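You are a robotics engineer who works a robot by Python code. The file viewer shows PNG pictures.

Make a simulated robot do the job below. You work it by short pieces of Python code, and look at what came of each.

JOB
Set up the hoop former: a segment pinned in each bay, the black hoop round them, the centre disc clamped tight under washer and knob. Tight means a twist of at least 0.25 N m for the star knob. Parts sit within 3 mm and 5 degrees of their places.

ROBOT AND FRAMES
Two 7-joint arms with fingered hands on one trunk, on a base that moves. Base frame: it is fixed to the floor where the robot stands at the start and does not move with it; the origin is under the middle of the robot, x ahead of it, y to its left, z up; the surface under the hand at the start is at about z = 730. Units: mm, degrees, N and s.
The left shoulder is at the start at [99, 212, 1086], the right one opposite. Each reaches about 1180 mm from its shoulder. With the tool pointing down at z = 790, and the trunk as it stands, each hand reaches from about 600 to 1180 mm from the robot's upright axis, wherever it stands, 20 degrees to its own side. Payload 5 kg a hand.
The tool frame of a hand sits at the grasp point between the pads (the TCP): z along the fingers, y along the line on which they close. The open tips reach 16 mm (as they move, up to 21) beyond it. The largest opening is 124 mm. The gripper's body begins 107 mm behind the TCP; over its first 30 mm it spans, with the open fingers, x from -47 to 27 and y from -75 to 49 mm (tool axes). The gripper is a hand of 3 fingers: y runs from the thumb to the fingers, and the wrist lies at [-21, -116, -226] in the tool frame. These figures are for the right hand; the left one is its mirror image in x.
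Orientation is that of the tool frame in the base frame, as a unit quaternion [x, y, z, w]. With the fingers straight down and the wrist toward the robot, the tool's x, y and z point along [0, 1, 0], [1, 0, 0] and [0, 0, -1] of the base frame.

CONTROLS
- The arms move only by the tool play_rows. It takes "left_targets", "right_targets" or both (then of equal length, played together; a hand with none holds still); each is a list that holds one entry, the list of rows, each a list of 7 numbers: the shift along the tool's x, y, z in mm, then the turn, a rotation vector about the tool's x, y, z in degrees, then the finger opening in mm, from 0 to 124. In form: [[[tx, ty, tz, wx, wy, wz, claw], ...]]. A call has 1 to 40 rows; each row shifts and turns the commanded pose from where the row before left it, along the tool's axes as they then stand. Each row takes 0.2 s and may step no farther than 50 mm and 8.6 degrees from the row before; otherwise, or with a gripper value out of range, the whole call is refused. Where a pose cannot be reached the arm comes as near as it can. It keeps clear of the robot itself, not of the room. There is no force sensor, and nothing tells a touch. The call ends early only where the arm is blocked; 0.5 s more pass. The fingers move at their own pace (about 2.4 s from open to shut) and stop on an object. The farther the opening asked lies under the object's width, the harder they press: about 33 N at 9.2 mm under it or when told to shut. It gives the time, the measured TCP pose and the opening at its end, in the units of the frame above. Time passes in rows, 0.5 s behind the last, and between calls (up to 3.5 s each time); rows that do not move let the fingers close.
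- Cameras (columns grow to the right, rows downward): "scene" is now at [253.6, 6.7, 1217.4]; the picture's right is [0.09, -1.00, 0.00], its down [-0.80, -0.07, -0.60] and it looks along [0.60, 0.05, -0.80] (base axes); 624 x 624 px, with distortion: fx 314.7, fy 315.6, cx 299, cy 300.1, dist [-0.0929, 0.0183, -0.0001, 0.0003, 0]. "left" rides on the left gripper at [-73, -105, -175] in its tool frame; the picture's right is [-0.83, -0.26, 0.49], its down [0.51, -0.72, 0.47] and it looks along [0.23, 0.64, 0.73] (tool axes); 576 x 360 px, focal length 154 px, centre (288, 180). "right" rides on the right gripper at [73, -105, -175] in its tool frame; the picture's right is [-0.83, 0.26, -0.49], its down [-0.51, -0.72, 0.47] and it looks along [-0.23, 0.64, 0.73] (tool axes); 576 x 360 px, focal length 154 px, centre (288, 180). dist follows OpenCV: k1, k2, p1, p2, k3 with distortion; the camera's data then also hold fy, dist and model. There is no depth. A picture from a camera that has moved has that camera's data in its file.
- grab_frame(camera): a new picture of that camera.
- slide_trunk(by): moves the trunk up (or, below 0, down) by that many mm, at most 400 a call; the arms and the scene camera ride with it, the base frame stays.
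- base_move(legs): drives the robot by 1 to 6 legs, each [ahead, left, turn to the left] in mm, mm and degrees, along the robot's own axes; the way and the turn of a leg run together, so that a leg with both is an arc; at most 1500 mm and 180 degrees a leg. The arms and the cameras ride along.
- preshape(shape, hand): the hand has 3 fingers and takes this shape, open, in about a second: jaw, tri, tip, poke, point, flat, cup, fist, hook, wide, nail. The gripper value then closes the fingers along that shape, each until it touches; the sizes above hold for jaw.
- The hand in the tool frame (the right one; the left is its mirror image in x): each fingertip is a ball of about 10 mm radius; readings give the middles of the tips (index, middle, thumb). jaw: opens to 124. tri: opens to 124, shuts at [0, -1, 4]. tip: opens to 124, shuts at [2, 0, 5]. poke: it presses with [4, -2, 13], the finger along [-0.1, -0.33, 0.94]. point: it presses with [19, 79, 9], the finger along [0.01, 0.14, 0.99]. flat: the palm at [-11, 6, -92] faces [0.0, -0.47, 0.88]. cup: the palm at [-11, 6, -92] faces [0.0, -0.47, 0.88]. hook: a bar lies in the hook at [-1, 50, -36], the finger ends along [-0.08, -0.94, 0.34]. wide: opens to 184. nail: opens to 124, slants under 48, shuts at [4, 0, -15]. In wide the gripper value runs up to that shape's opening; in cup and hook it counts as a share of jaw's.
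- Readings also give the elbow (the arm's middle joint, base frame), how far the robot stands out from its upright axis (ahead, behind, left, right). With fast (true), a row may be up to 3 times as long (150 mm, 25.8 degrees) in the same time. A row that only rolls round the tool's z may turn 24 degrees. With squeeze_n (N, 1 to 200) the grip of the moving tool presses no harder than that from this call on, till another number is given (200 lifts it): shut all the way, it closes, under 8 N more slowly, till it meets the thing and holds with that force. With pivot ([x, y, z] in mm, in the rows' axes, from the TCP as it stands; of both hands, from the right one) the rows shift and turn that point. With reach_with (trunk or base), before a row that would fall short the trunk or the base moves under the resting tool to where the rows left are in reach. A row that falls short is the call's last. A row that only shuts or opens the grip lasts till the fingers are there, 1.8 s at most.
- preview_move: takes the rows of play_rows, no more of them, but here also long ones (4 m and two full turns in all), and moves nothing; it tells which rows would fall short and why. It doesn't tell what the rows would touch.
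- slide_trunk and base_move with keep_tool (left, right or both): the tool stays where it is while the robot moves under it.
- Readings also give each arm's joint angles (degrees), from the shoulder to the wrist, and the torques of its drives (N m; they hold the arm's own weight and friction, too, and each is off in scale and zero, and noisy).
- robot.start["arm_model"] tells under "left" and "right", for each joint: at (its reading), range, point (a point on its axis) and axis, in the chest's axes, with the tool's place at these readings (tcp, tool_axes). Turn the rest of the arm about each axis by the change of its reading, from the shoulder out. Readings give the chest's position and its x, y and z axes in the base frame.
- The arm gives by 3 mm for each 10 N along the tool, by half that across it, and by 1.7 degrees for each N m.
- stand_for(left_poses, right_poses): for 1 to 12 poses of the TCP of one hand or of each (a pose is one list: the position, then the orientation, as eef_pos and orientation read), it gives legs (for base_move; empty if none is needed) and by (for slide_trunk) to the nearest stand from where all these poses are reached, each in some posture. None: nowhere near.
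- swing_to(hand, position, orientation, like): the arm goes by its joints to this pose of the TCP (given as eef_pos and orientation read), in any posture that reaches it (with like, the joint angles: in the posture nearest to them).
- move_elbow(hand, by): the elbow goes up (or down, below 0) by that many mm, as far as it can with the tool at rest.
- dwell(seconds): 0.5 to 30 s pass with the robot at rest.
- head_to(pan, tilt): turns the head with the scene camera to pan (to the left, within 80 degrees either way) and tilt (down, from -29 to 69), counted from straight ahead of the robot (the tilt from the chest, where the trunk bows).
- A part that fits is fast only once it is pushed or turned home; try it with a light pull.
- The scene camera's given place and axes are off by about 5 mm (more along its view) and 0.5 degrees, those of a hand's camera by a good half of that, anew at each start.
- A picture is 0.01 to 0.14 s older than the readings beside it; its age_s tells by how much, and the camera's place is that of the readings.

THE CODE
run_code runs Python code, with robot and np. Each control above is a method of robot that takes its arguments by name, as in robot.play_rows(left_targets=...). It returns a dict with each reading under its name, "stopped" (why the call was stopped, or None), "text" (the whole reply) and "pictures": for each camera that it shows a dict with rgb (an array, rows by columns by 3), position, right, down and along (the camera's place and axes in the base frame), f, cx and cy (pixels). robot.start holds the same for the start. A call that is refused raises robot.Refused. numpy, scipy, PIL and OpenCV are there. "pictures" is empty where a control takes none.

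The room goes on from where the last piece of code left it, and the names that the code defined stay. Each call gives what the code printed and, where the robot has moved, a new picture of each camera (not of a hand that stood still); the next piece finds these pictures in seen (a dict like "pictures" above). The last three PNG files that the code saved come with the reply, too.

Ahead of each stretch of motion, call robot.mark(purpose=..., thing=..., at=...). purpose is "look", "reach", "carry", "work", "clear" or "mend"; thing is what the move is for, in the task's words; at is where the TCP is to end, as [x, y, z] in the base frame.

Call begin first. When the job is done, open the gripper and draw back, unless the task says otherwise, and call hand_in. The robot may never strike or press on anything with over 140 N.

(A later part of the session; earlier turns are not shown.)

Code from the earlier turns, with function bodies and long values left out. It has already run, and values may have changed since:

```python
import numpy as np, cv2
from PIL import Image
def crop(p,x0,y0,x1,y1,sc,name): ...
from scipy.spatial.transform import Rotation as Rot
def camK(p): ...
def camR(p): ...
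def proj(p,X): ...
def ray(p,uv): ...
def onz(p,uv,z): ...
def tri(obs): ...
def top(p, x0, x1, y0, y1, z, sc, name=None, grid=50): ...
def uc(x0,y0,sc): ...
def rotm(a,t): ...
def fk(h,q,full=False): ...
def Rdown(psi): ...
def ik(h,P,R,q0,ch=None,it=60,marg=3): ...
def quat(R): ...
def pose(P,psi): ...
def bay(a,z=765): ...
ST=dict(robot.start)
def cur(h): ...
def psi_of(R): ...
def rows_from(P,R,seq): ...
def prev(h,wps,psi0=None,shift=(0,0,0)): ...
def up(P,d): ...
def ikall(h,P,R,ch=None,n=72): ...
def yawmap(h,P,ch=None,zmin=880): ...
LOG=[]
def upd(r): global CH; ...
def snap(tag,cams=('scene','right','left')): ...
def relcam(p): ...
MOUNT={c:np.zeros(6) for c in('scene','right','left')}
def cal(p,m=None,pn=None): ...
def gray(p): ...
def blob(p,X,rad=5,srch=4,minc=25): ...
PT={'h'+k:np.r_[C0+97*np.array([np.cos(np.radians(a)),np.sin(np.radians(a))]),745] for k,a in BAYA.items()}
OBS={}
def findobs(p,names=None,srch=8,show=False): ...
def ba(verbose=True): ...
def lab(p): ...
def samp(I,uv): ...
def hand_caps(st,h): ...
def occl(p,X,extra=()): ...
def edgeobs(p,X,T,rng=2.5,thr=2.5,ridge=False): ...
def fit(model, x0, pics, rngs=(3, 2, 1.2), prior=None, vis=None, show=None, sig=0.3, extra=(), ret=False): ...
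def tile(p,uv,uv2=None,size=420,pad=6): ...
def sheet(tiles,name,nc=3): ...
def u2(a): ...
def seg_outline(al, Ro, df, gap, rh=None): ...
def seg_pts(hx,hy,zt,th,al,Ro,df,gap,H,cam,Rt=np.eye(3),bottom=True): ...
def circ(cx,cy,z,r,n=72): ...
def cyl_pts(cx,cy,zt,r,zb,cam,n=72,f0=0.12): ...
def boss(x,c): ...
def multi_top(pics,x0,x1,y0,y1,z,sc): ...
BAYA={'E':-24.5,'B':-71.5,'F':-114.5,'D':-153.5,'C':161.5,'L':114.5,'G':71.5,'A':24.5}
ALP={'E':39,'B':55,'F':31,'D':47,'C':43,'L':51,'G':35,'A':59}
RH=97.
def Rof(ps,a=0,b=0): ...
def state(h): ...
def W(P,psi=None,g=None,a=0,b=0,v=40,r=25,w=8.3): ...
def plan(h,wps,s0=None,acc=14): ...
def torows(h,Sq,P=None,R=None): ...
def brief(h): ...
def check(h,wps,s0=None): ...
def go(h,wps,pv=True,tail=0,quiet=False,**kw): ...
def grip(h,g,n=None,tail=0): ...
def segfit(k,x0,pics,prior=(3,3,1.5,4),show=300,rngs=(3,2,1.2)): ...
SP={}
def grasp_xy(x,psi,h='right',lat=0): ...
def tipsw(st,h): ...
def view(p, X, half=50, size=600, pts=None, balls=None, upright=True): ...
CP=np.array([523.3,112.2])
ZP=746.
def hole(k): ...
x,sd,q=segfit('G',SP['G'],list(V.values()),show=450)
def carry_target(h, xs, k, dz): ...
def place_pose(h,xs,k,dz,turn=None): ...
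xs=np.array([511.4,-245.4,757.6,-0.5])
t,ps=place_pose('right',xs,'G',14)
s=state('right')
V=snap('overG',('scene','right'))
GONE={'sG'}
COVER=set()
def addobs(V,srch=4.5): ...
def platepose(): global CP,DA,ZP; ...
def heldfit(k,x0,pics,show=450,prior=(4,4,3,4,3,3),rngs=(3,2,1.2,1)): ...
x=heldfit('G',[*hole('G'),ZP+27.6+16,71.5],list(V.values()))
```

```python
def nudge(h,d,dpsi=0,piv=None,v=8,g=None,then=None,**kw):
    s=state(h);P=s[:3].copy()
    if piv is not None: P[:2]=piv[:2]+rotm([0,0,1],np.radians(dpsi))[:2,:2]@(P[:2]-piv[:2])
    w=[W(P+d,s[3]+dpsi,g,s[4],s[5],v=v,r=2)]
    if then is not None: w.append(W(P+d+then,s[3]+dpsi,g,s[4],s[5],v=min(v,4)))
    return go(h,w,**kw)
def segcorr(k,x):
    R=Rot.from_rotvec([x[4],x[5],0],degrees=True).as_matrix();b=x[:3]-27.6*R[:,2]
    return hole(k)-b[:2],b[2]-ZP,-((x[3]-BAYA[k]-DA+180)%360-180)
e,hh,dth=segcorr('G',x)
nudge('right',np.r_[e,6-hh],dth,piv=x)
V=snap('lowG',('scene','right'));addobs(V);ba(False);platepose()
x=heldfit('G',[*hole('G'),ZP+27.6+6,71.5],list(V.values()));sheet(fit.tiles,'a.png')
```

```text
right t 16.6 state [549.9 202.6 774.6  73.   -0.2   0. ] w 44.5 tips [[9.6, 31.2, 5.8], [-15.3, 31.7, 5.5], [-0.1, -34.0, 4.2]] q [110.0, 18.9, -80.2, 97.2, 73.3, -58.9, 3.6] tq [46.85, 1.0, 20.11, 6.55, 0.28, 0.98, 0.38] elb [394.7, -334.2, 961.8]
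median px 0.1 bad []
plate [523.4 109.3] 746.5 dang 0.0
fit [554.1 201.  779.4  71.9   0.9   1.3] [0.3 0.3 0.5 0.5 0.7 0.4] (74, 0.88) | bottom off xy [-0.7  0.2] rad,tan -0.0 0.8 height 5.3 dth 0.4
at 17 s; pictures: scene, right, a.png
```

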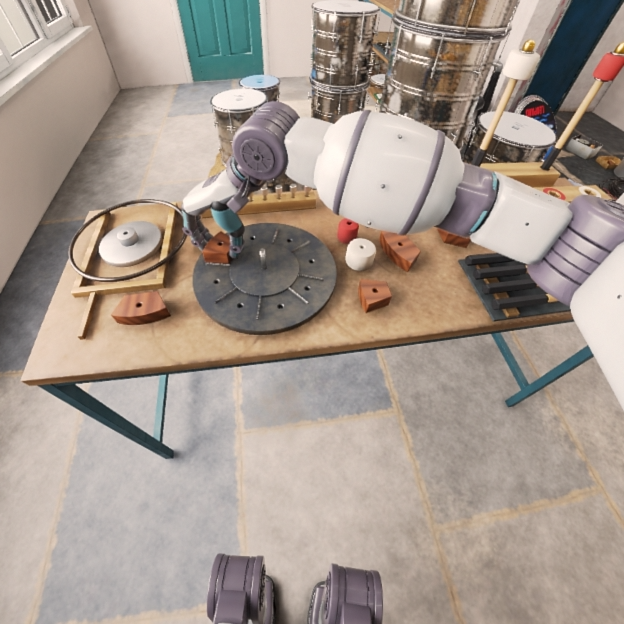

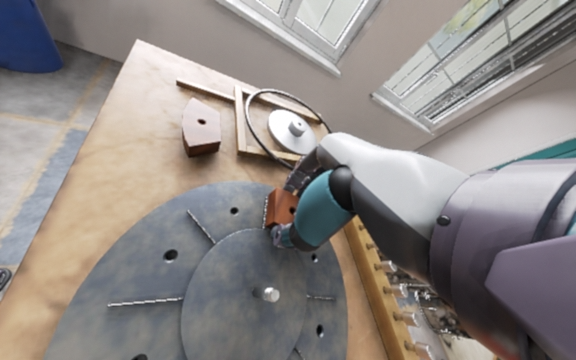

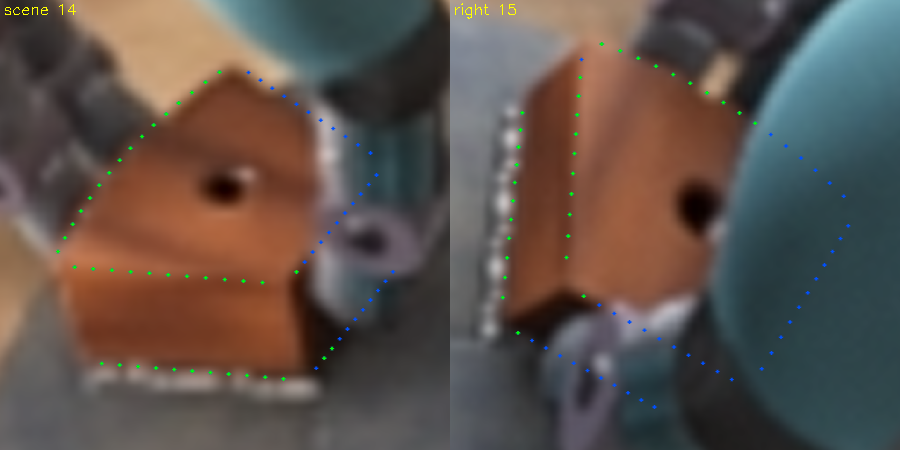

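```python
e,hh,dth=segcorr('G',x)
nudge('right',np.r_[e*0.8+0.3*u2(71.5),-1],dth,piv=x,then=np.array([0,0,-hh+0.2]))
V=snap('setG',('scene','right'));addobs(V);ba(False);platepose()
x=heldfit('G',[*hole('G'),ZP+27.6,71.5],list(V.values()));sheet(fit.tiles,'a.png')
```

```text
right t 17.4 state [549.4 203.5 769.7  72.5  -0.2   0.1] w 44.5 tips [[9.6, 31.2, 5.8], [-14.7, 31.3, 5.0], [1.1, -33.1, 3.7]] q [109.7, 18.9, -80.4, 97.2, 72.5, -58.8, 4.2] tq [43.81, 0.66, 18.35, 4.6, 0.12, 0.77, 0.37] elb [395.9, -333.6, 963.4]
median px 0.1 bad []
plate [523.5 108.9] 746.5 dang -0.01
fit [555.1 202.1 773.3  70.6  -1.   -1.8] [0.3 0.4 0.5 0.5 1.  0.4] (70, 0.86) | bottom off xy [1.6 0.8] rad,tan 1.3 -1.3 height -0.8 dth -0.9
at 17 s; pictures: scene, right, a.png
```

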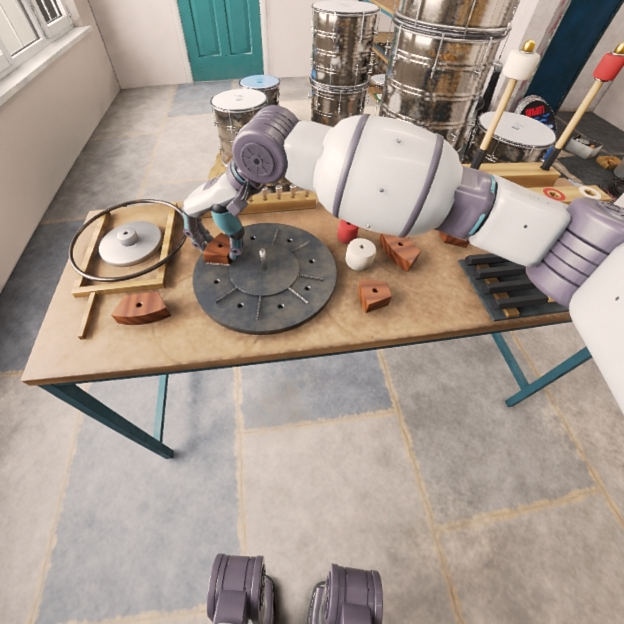

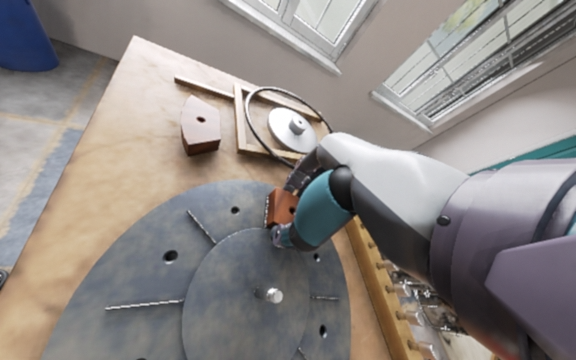

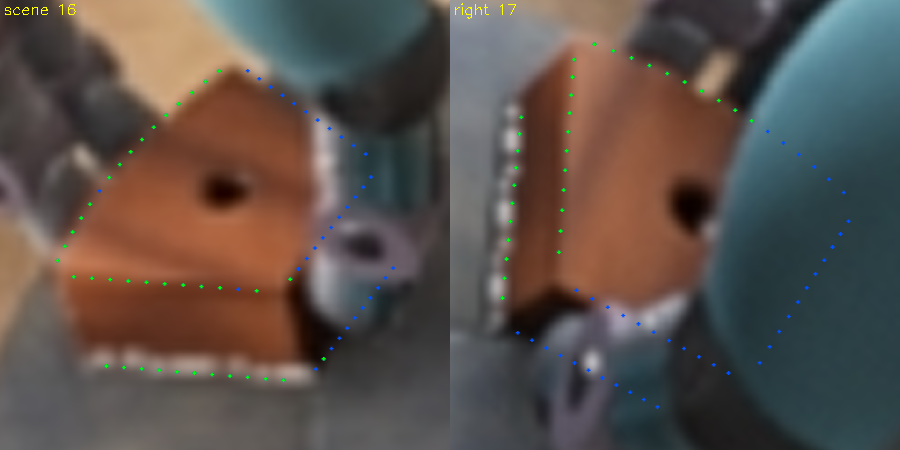

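```python
robot.mark(purpose='clear',thing='segment',at=[*state('right')[:2],850])
grip('right',70)
V=snap('relG',('scene','right'));addobs(V);ba(False);platepose()
def seatfit(k,pics,show=450,rngs=(2,1.2,1),free=True,extra=()):
    def m(x,c): return seg_pts(*x[:4],ALP[k],122,70,2,27.6,c,Rt=Rot.from_rotvec([x[4],x[5],0],degrees=True).as_matrix(),bottom=False)
    x,sd,q=fit(m,np.r_[hole(k),ZP+27.6,BAYA[k],0,0],pics,prior=(3,3,2,3,3,3) if free else (3,3,.01,3,.01,.01),show=show,rngs=rngs,extra=extra)
    e=x[:2]-hole(k);U=u2(BAYA[k])
    print(k,'off',e,'rad,tan',round(e@U,1),round(float(np.cross(U,e)),1),'dz',round(x[2]-ZP-27.6,1),'dth',round(x[3]-BAYA[k],1),'tilt',x[4:],'sd',sd,q)
    return x
def holetri(k,pics):
    o=[]
    for p in pics:
        X=np.r_[hole(k)+[-.4,.8],ZP+27]
        if occl(p,X[None])[0]: pass
        uv=blob(p,X,srch=5)
        if uv is not None: o.append((cal(p),uv));print(' ',p['cam'],onz(cal(p),uv,ZP+27)-X)
    if len(o)>1: print('  tri',tri(o)[0]-X)
x=seatfit('G',list(V.values()));holetri('G',V.values());sheet(fit.tiles,'a.png')
```

```text
right t 18.8 state [549.7 203.2 768.8  72.5  -0.2   0.1] w 68.4 tips [[8.9, 45.0, 4.4], [-16.5, 45.2, 5.4], [0.6, -46.9, 3.8]] q [109.6, 18.9, -80.4, 97.2, 72.5, -58.7, 4.1] tq [45.77, -0.58, 18.62, 5.9, 0.22, 0.7, 0.2] elb [398.1, -336.3, 961.5]
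median px 0.09 bad []
plate [523.3 108.8] 746.6 dang -0.02
G off [-0.3 -0.2] rad,tan -0.3 0.2 dz 0.0 dth 0.5 tilt [-1.  -0.2] sd [0.3 0.3 0.5 0.5 0.5 0.5] (52, 0.96)
  scene [ 0.4 -0.   0. ]
  right [0.4 0.2 0. ]
  tri [ 0.2 -0.   0.3]
at 19 s; pictures: scene, right, a.png
```

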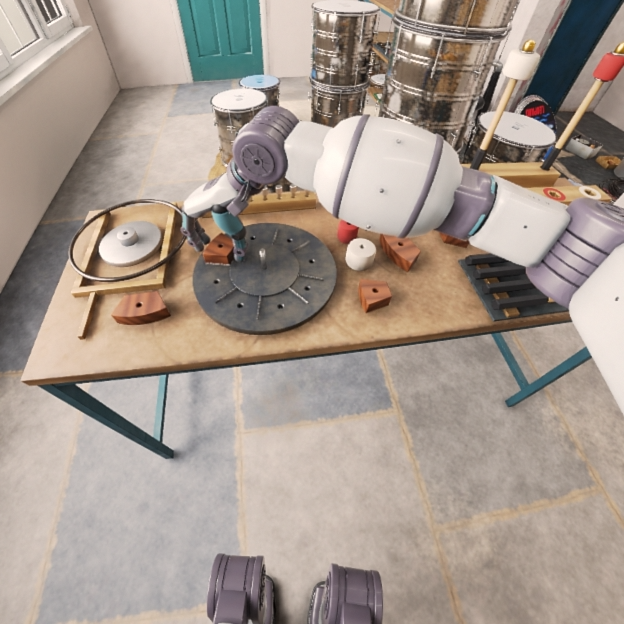

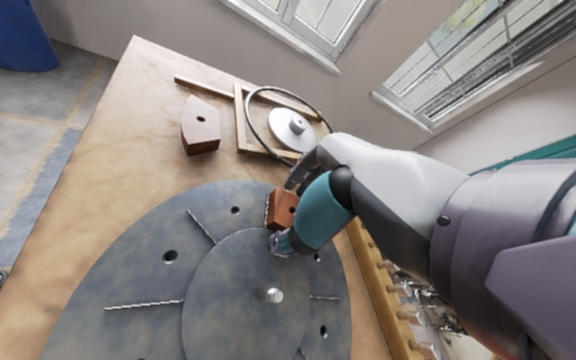

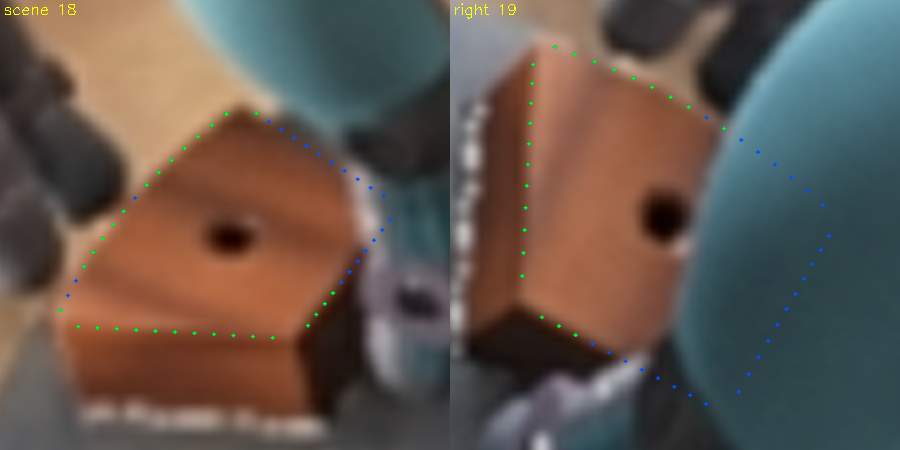

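```python
def toolplane(p,h,xt,sc=4,y=(-100,100),z=(-140,30)):
    st=p['st'];P=np.array(st[h+'_eef_pos']);R=Rot.from_quat(st[h+'_orientation']).as_matrix()
    ys=np.arange(y[1],y[0],-1/sc);zs=np.arange(z[0],z[1],1/sc)
    G=P+xt*R[:,0]+ys[None,:,None]*R[:,1]+zs[:,None,None]*R[:,2];m=proj(cal(p),G).astype(np.float32)
    im=cv2.remap(p['rgb'],m[...,0],m[...,1],cv2.INTER_CUBIC);im=(255*(im/255.)**0.7).astype(np.uint8)
    for yy in range(-100,101,20):
        cv2.putText(im,str(yy),(int((y[1]-yy)*sc),12),0,.4,(255,255,0),1)
        for zz in range(-140,31,20): cv2.drawMarker(im,(int((y[1]-yy)*sc),int((zz-z[0])*sc)),(0,255,0),0,5,1)
    for zz in range(-140,31,20): cv2.putText(im,str(zz),(2,int((zz-z[0])*sc)),0,.4,(255,255,0),1)
    return im
Image.fromarray(toolplane(V['scene'],'right',10)).save('a.png')
def refit_all(ks):
    for k in ks:
        x,sd,q=segfit(k,np.r_[PT['s'+k][:2]+[.4,-.8],758.3,SP[k][3]],[p for p in LOG if (p['id'],'s'+k) in OBS],prior=(2,2,.3,3),rngs=(2,1.2));SP[k]=x;print(k,x,q,PT['s'+k]-x[:3])
refit_all('ABCDEFL')
def box_pts(x0,y0,zt,th,Lx,Ly,zb,cam,n=14):
    R=rotm([0,0,1],np.radians(th));C=np.array([[0,0,0],[0,-Ly,0],[Lx,-Ly,0],[Lx,0,0.]])@R.T+[x0,y0,zt];X=[];T=[];N=[]
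    for i in range(4):
        d=C[(i+1)%4]-C[i];u=d/np.linalg.norm(d)
        for t in np.linspace(.06,.94,n): X.append(C[i]+d*t);T.append(u);N.append([u[1],-u[0],0])
    X,T,N=map(np.array,(X,T,N));Xb=X.copy();Xb[:,2]=zb;d=cam-Xb;fc=(d*N).sum(1)/np.linalg.norm(d,axis=1)
    box_pts.C=C
    return np.vstack([X,Xb]),np.vstack([T,T]),np.r_[(fc<0)|(fc>.1),fc>.1]
BL,sd,q=fit(lambda x,c:box_pts(*x,731,c),[716,-316,788,11.3,60,400],[LOG[i] for i in(0,1,3,4,6)],show=450,rngs=(4,3,2,1.2),prior=[5,5,5,3,5,40]);print(BL,sd,q);box_pts(*BL,731,np.zeros(3));print(box_pts.C);TL=fit.tiles[:3]
BL2,sd,q=fit(lambda x,c:box_pts(*x,731,c),[845,-350,788,11.3,60,300],[LOG[i] for i in(0,1,3,4,6)],show=450,rngs=(6,4,3,2,1.2),prior=[15,15,5,3,15,40]);print(BL2,sd,q);box_pts(*BL2,731,np.zeros(3));print(box_pts.C);TL+=fit.tiles[:3]
sheet(TL,'b.png')
```

```text
A [ 773.  -106.2  758.5  115.5] (604, 0.9) [-1.4  1.4  0.7]
B [ 611.6 -168.3  758.3  119. ] (548, 0.95) [ 0.1  1.2 -0.2]
C [ 679.1 -310.6  758.4  -13.2] (216, 0.89) [-1.8  1.4  1.2]
D [ 699.9 -512.3  758.6   14.7] (267, 0.93) [ 0.2 -0.1 -0.6]
E [ 816.4 -280.7  758.1 -131. ] (325, 0.95) [-2.6  2.5  1.1]
F [ 480.5 -106.7  758.7  101.5] (659, 0.94) [-0.2  0.9 -0.8]
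L [ 407.   320.8  758.8 -165.3] (718, 0.87) [-0.2  1.3 -0.9]
[ 712.1 -315.5  793.4   12.9   61.   399.8] [0.2 0.2 0.2 0.1 0.2 0.5] (229, 0.83)
[[ 712.1 -315.5  793.4]
 [ 801.4 -705.2  793.4]
 [ 860.8 -691.6  793.4]
 [ 771.5 -301.8  793.4]]
[ 839.8 -357.5  793.4   12.9   61.   279. ] [0.4 0.2 0.2 0.1 0.4 0.4] (189, 0.91)
[[ 839.8 -357.5  793.4]
 [ 902.1 -629.5  793.4]
 [ 961.5 -615.8  793.4]
 [ 899.3 -343.9  793.4]]
at 19 s; pictures: a.png, b.png
```

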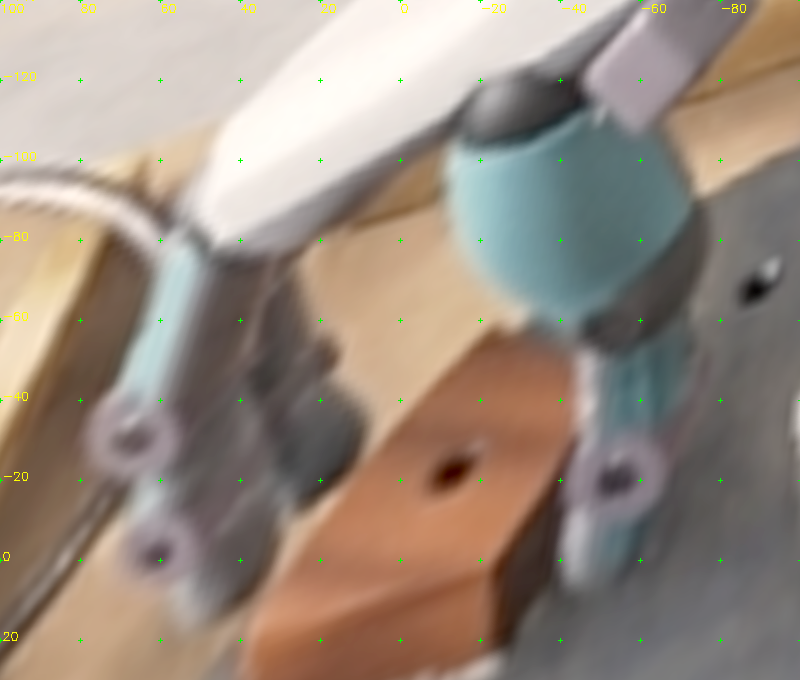

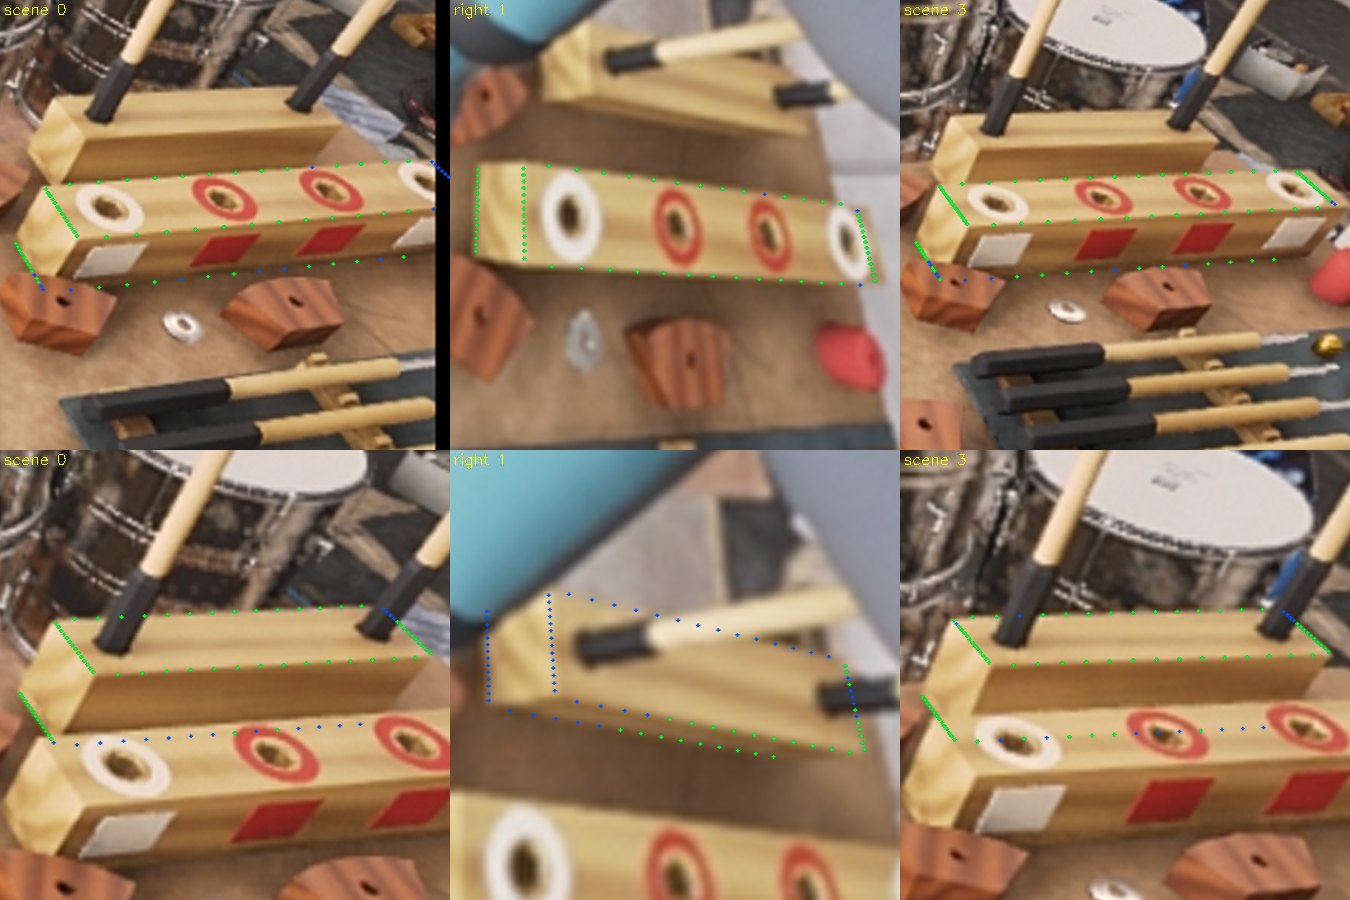

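```python
def segxy(k,u,v): return SP[k][:2]+u*u2(SP[k][3])+v*u2(SP[k][3]+90)
gC=segxy('C',-2,-1.5);s=state('right')
wp=[W([*s[:2],850],v=30,r=45),W([*gC,865],-105,98,r=30),W([*gC,830],v=25)]
print(check('right',wp+[W([*gC,754])]))
robot.mark(purpose='reach',thing='segment',at=[*gC,754])
go('right',wp)
V=snap('hoverC',('scene','right'));addobs(V);ba(False);platepose();refit_all('C');print(MOUNT)
x=seatfit('G',[V['scene'],LOG[18],LOG[19]])
```

```text
every row is in reach
right t 24.5 state [ 675.4 -313.3  831.1 -105.3    0.     0.1] w 98.8 tips [[8.8, 58.0, 3.9], [-15.5, 58.6, 4.4], [0.3, -60.0, 4.2]] q [141.5, 34.6, -118.4, 82.9, 86.2, -104.5, 148.5] tq [48.3, -1.62, 16.37, -2.36, -0.61, -1.23, 0.32] elb [351.5, -457.8, 1178.8]
median px 0.09 bad []
plate [523.3 108.8] 746.6 dang -0.03
C [ 678.8 -310.7  758.2  -13.1] (306, 0.89) [-0.8  1.1  0.3]
{'scene': array([ 1.6,  0.8,  4.1, -0.1,  0.2, -0.3]), 'right': array([ 2.4,  2.3, -2.7, -0.1, -0. , -0. ]), 'left': array([ 2.4, -2.2,  0.2,  0.1,  0.2, -0.1])}
G off [-0.3 -0.2] rad,tan -0.3 0.3 dz 0.1 dth 0.6 tilt [-0.6  0.2] sd [0.3 0.2 0.3 0.4 0.3 0.3] (102, 0.97)
at 24 s; pictures: scene, right
```

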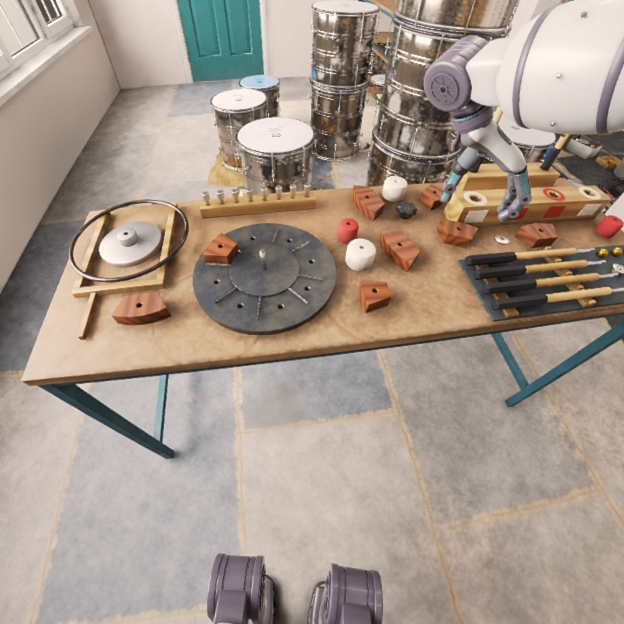

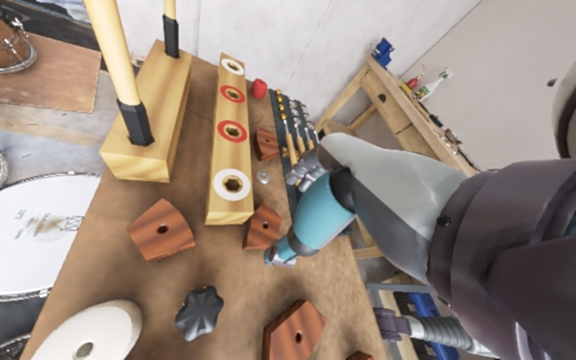

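```python
VC=V;GONE.add('sC');gC=segxy('C',-2,-1.5)
go('right',[W([*gC,775],-105,94,v=25),W([*gC,753],v=12)],quiet=True)
grip('right',50,16,tail=1)
V=snap('gripC',('scene','right'));addobs(V);ba(False)
x,sd,q=segfit('C',SP['C'],list(V.values()),show=400,rngs=(4,3,2,1.2));print(x,sd,q,SP['C']);xs=x
sheet([view(p,[*gC,760],70,400,balls=tipsw(ST,'right')) for p in V.values()]+fit.tiles+[view(VC['right'],[733,-192,750],40,400),view(VC['right'],[682,-420,732],30,400)],'a.png',3)
```

```text
right t 27.5 state [ 675.8 -311.8  753.5 -105.3    0.     0.1] w 63.3 tips [[8.4, 42.8, 5.1], [-16.2, 37.4, 4.5], [0.3, -44.3, 4.0]] q [135.8, 33.3, -119.7, 81.3, 83.8, -99.7, 150.6] tq [49.26, -1.52, 15.27, -4.12, -0.59, -1.19, 0.17] elb [361.5, -446.7, 1138.7]
median px 0.09 bad []
[ 680.6 -312.5  758.1   -9.8] [0.1 0.3 0.2 0.4] (71, 0.93) [ 678.8 -310.7  758.2  -13.1]
at 28 s; pictures: scene, right, a.png
```

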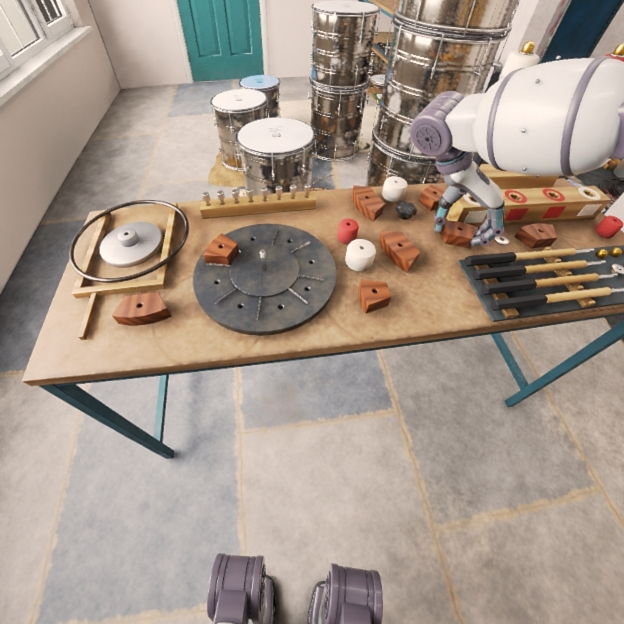

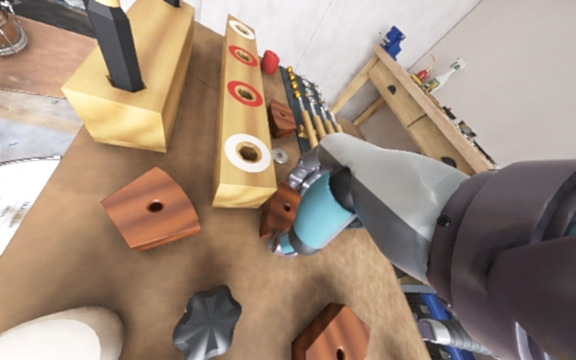

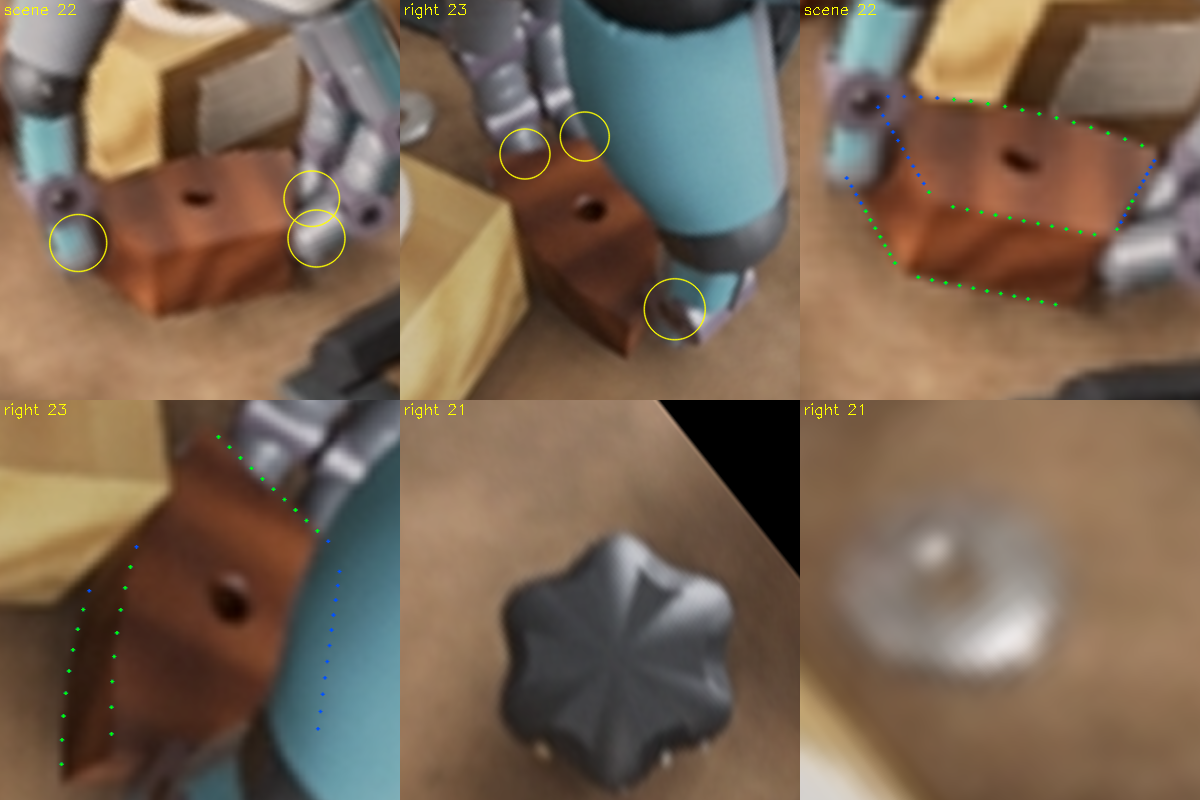

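```python
def carry(h,k,xs,turn,pre=None,zt=855,dz=11,via=None):
    t,ps=place_pose(h,xs,k,dz,turn);s=state(h)
    wp=(pre or [])+[W([*(pre[-1]['P'][:2] if pre else s[:2]),zt],a=s[4]*(abs(s[4])>2),v=25,r=45)]+(via or [])+[W([*t[:2],zt-10],ps,a=s[4]*(abs(s[4])>2),r=35),W(t,a=s[4]*(abs(s[4])>2),v=18)]
    robot.mark(purpose='carry',thing='segment',at=[*t[:2],t[2]-dz])
    go(h,wp)
    COVER.add('h'+k)
    V=snap('over'+k,('scene',h));addobs(V,5.5);ba(False);platepose()
    x=heldfit(k,[*hole(k),ZP+27.6+dz+1,BAYA[k]],list(V.values()),rngs=(4,3,2,1.2,1));sheet(fit.tiles,'a.png');holetri2(k,V.values(),x)
    return V,x
def holetri2(k,pics,x):
    o=[];X=x[:3]+[-.4,.8,-.6]
    for p in pics:
        uv=blob(p,X,srch=5)
        if uv is not None: o.append((cal(p),uv));print(' hole vs fit',p['cam'],onz(cal(p),uv,X[2])-X)
    if len(o)>1: print('  tri',tri(o)[0]-X)
s=state('right')
V,x=carry('right','C',xs,171,pre=[W([s[0]-8,s[1]+2,775],v=10,r=10)])
```

```text
right t 33.8 state [433.4 136.7 777.7  66.2   0.2   0.3] w 62.0 tips [[8.4, 42.8, 5.1], [-15.9, 35.5, 4.1], [0.9, -44.4, 3.6]] q [142.2, 24.0, -117.9, 120.3, 64.7, -33.5, 45.1] tq [41.14, 2.76, 15.21, -1.02, -0.31, 0.67, 0.48] elb [386.8, -379.7, 1192.9]
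median px 0.1 bad []
plate [523.4 108.8] 746.2 dang -0.02
fit [428.7 138.6 783.6 159.4  -0.    1.1] [0.5 0.7 0.7 0.8 1.1 0.4] (69, 0.93) | bottom off xy [-3.2 -1. ] rad,tan 2.7 1.9 height 9.8 dth -2.1
 hole vs fit scene [0.6 0.2 0. ]
 hole vs fit right [0.5 0.4 0. ]
  tri [-0.1 -0.1  1. ]
at 34 s; pictures: scene, right, a.png
```

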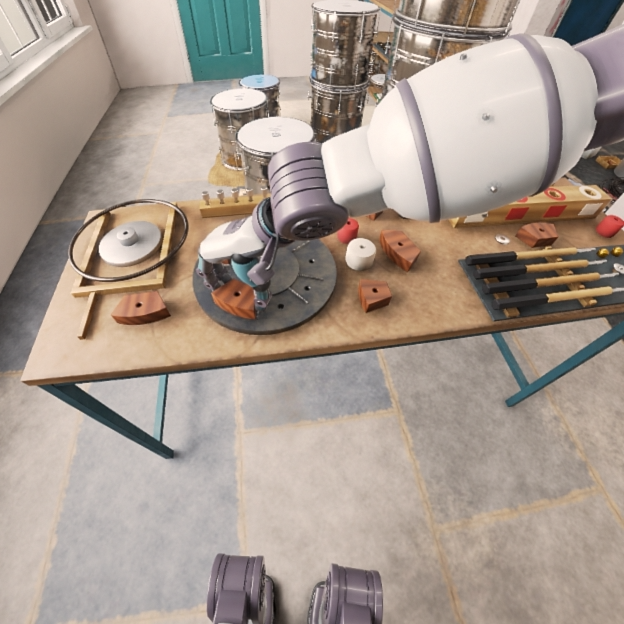

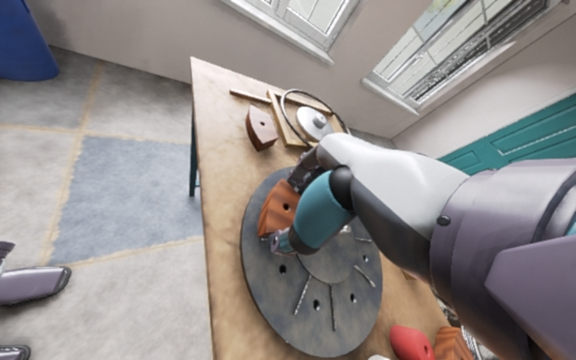

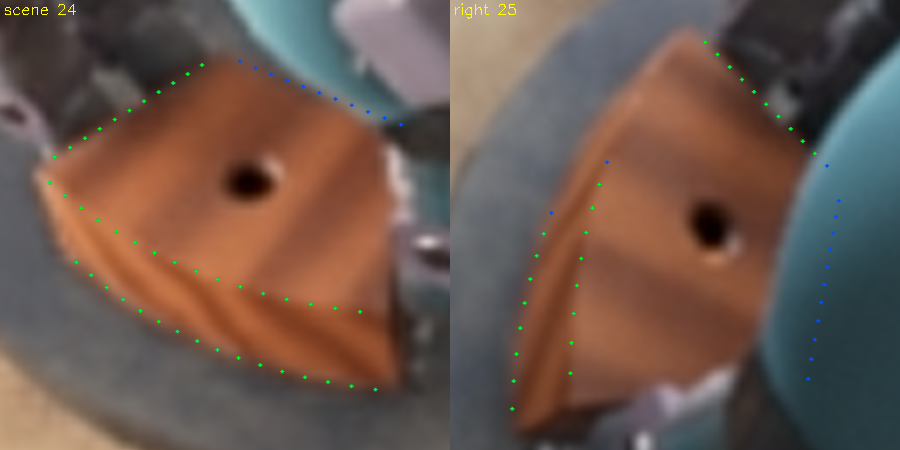

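```python
def setdown(h,k,x,out=0.5,over=0.8):
    e,hh,dth=segcorr(k,x);tq0=np.array(ST[h+'_joint torques'])
    nudge(h,np.r_[e+out*u2(BAYA[k]),-(hh-6.5)],dth,piv=x,then=np.array([0,0,-6.5-over]),v=5)
    print('dtq',np.array(ST[h+'_joint torques'])-tq0)
    V=snap('set'+k,('scene',h));addobs(V);ba(False);platepose()
    x=seatfit(k,list(V.values()));holetri(k,V.values());sheet(fit.tiles,'a.png');return V,x
V,x=setdown('right','C',x)
```

```text
right t 34.7 state [436.3 138.4 769.2  68.6  -0.1   0. ] w 61.8 tips [[8.4, 42.8, 5.1], [-15.9, 35.5, 4.1], [0.5, -44.0, 3.9]] q [141.7, 23.6, -118.7, 119.3, 65.5, -31.7, 41.7] tq [40.74, 2.73, 17.98, 1.07, -0.41, 0.47, 0.39] elb [389.5, -374.4, 1187.3]
dtq [-0.4 -0.   2.8  2.1 -0.1 -0.2 -0.1]
median px 0.1 bad []
plate [523.4 108.7] 746.1 dang -0.01
C off [-0.5  0.8] rad,tan 0.7 -0.6 dz 0.2 dth -0.3 tilt [-1.   0.6] sd [0.6 0.7 0.8 1.1 1.5 0.6] (46, 0.96)
  scene [0.5 0.7 0. ]
  right [0.2 0.9 0. ]
  tri [-0.8  0.2  1.8]
at 35 s; pictures: scene, right, a.png
```

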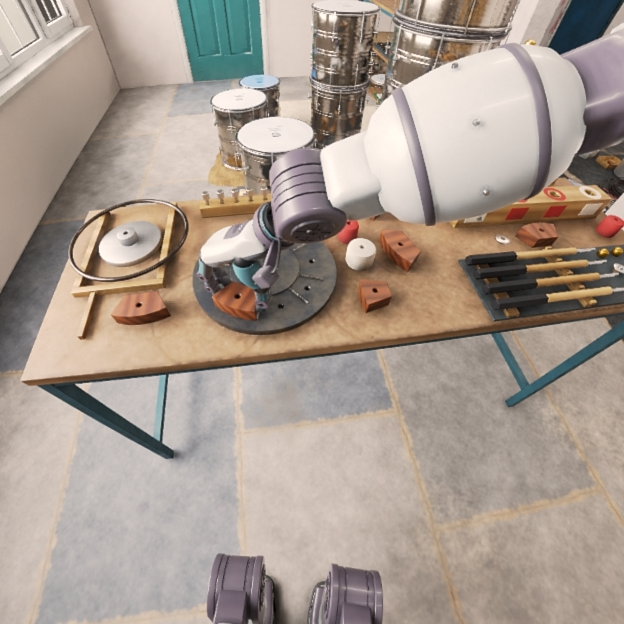

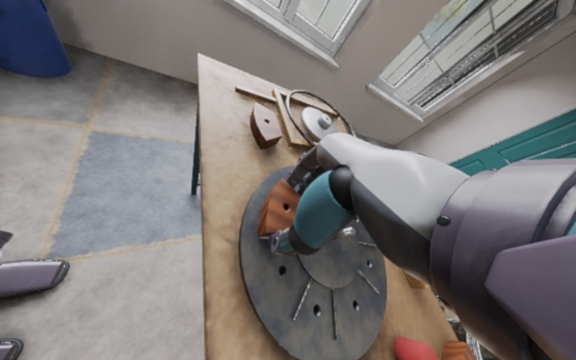

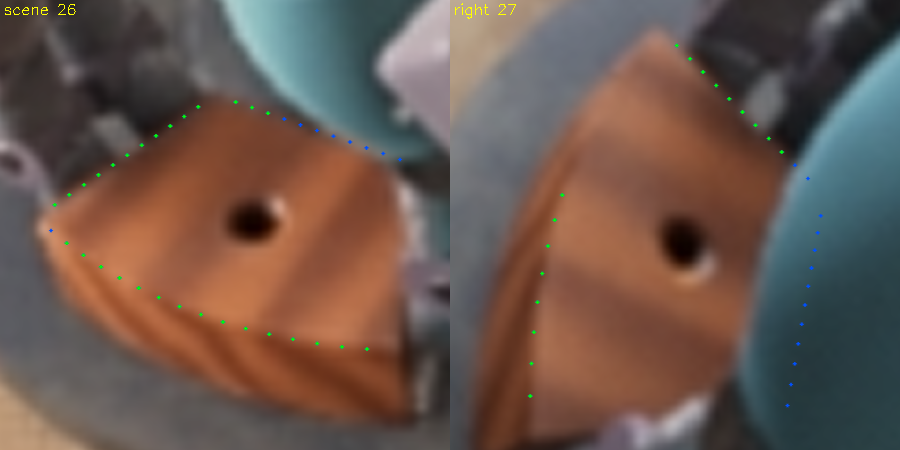

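```python
def release(h,k,g):
    robot.mark(purpose='clear',thing='segment',at=[*state(h)[:2],850])
    grip(h,g)
    V=snap('rel'+k,('scene',h));addobs(V);ba(False);platepose()
    x=seatfit(k,list(V.values()));holetri(k,V.values());return V,x
V,x=release('right','C',90)
sheet([toolplane(LOG[22],'right',-16,sc=3.5),toolplane(LOG[20],'right',-16,sc=3.5)],'a.png')
refit_all('DE')
```

```text
right t 36.1 state [436.2 138.3 769.5  68.6  -0.1   0. ] w 90.2 tips [[9.0, 55.6, 5.1], [-16.1, 54.0, 4.1], [0.3, -56.0, 4.0]] q [141.7, 23.6, -118.7, 119.3, 65.5, -31.7, 41.7] tq [40.84, 2.12, 17.53, -0.18, 0.03, 0.66, 0.44] elb [389.5, -374.4, 1187.3]
median px 0.11 bad []
plate [523.4 108.6] 746.0 dang 0.0
C off [-0.3  1.7] rad,tan 0.8 -1.5 dz -0.8 dth -2.8 tilt [-2.6  2.2] sd [0.6 0.8 0.8 1.2 1.5 0.6] (46, 0.89)
  scene [-0.1  0.3  0. ]
  right [-0.5  0.5  0. ]
  tri [-1.4 -0.3  1.7]
D [ 700.  -512.8  757.9   14.5] (745, 0.91) [ 0.1 -0.3 -0.4]
E [ 816.  -280.6  757.5 -131.6] (509, 0.91) [-0.6  1.2 -0.1]
at 36 s; pictures: scene, right, a.png
```

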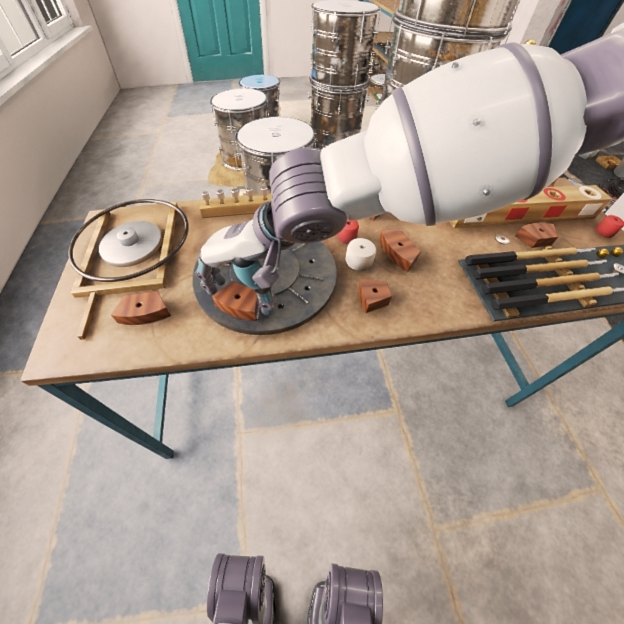

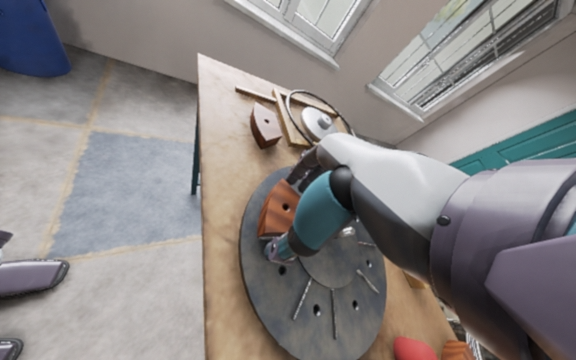

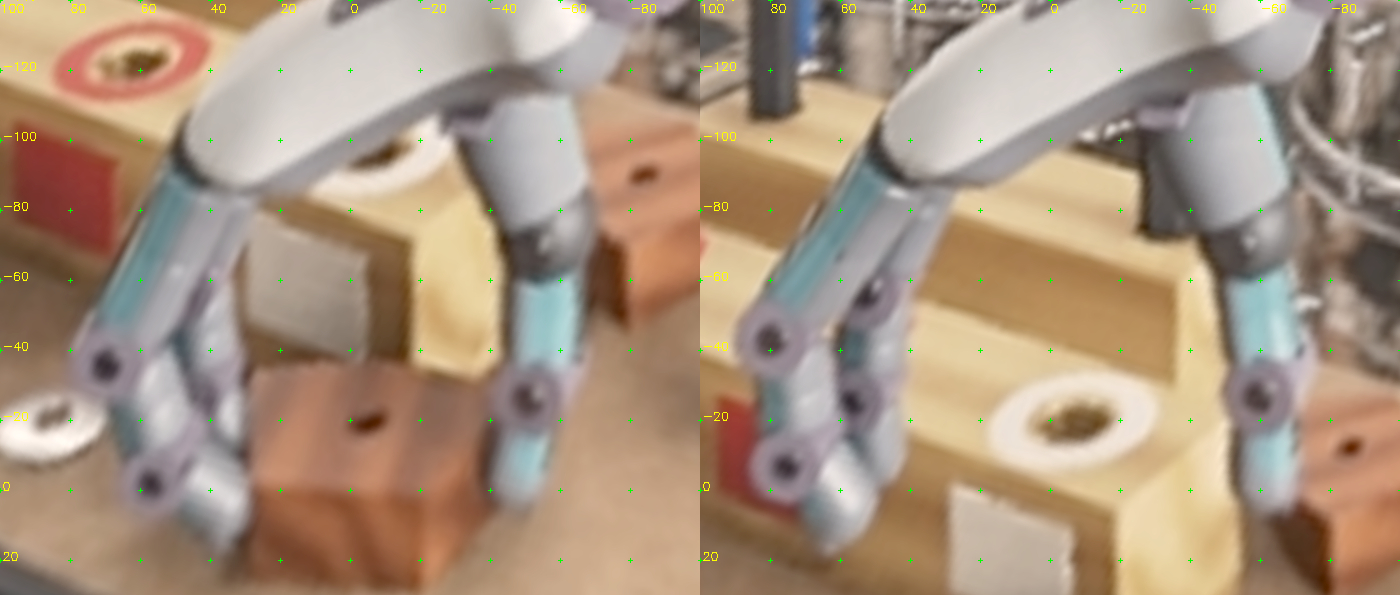

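```python
m1=tri([(cal(LOG[3]),np.array([530,47.])),(cal(LOG[0]),np.array([566,70.])),(cal(LOG[9]),np.array([513,9.])),(cal(LOG[7]),np.array([440,60.]))]);print('tip1',m1)
h1=tri([(cal(LOG[3]),np.array([519,66.])),(cal(LOG[0]),np.array([553,93.])),(cal(LOG[9]),np.array([484,30.])),(cal(LOG[7]),np.array([421,74.]))]);print('head1',h1)
h2=tri([(cal(LOG[3]),np.array([609,67.])),(cal(LOG[9]),np.array([523,99.])),(cal(LOG[7]),np.array([466,122.]))]);print('head2',h2)
def clear_mallets(h,Sq):
    o=[]
    for s in Sq:
        R=Rof(*s[3:6]);w=s[:3]+R@[-21,-116,-226];c=s[:3]+R@[73,-105,-175];k=s[:3]+R@[-8,20,-115]
        d=[]
        for pnt,r in((w,68),(c,25),(k,45),(s[:3]+R@[-15,-70,-165],50),(s[:3]+R@[-10,55,-45],28)):
            dd=[]
            for hd in(h1[0],h2[0]):
                dd+=[np.linalg.norm(pnt-hd)-38-r,np.linalg.norm(pnt-[hd[0],hd[1],min(pnt[2],m1[0][2])])-10-r]
            d.append(min(dd))
        o.append(d)
    return np.min(o,0),np.argmin(o,0)
psD=SP['D'][3]-180;gD=segxy('D',-1,0)+Rdown(psD)[:2,0]*3;s=state('right');print(gD,psD)
wp=[W([*s[:2],850],v=30,r=45),W([620,-470,860],-150,62,a=4,r=60),W([*(gD-8*u2(14.5)),822],psD,58,a=4,v=25)]
print(clear_mallets('right',plan('right',wp+[W([*gD,800],a=4),W([*gD,754],a=4)])))
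print(check('right',wp+[W([*gD,754],a=4)]))
t=hole('D');print(check('right',wp+[W([*gD,754],a=4),W([*(gD-[20,5]),830],a=4),W([*t,850],26.5,a=4),W([*t,770],a=4)]))
```

```text
tip1 (array([ 872.3, -380.8, 1066.2]), [array([ 0. , -1.4]), array([0.5, 1.3]), array([-0.9, -0.1]), array([0.1, 0.2])])
head1 (array([ 866. , -374.2, 1033.5]), [array([ 0.4, -0.7]), array([-0.5,  0.8]), array([-0.4, -0.3]), array([0.3, 0.3])])
head2 (array([ 921.6, -592.8, 1032.8]), [array([0.4, 0. ]), array([-0.1, -0.5]), array([-0.2,  0.3])])
[ 699.7 -515.9] -165.54417064226664
(array([ 16.5,  66.6, 184.7,  84.1, 230.4]), array([33, 32, 32, 32, 33]))
every row is in reach
every row is in reach
at 36 s; pictures: scene
```

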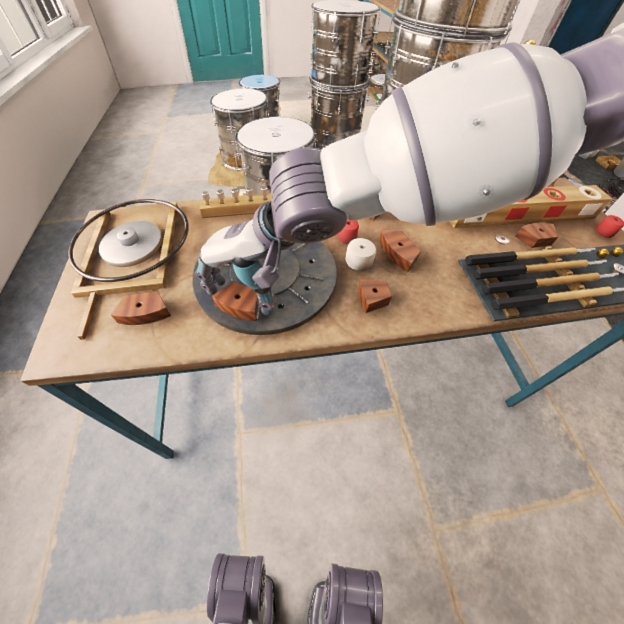

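```python
ims=[view(LOG[i],[655,-520,750],70,420) for i in (0,1,20,21,23,26)]
sheet(ims,'a.png')
ims=[top(cal(LOG[i]),570,760,-610,-420,z,2.4,grid=20) for z in(735,765) for i in (0,1,21)]
sheet(ims,'b.png')
```

```text
at 36 s; pictures: a.png, b.png
```

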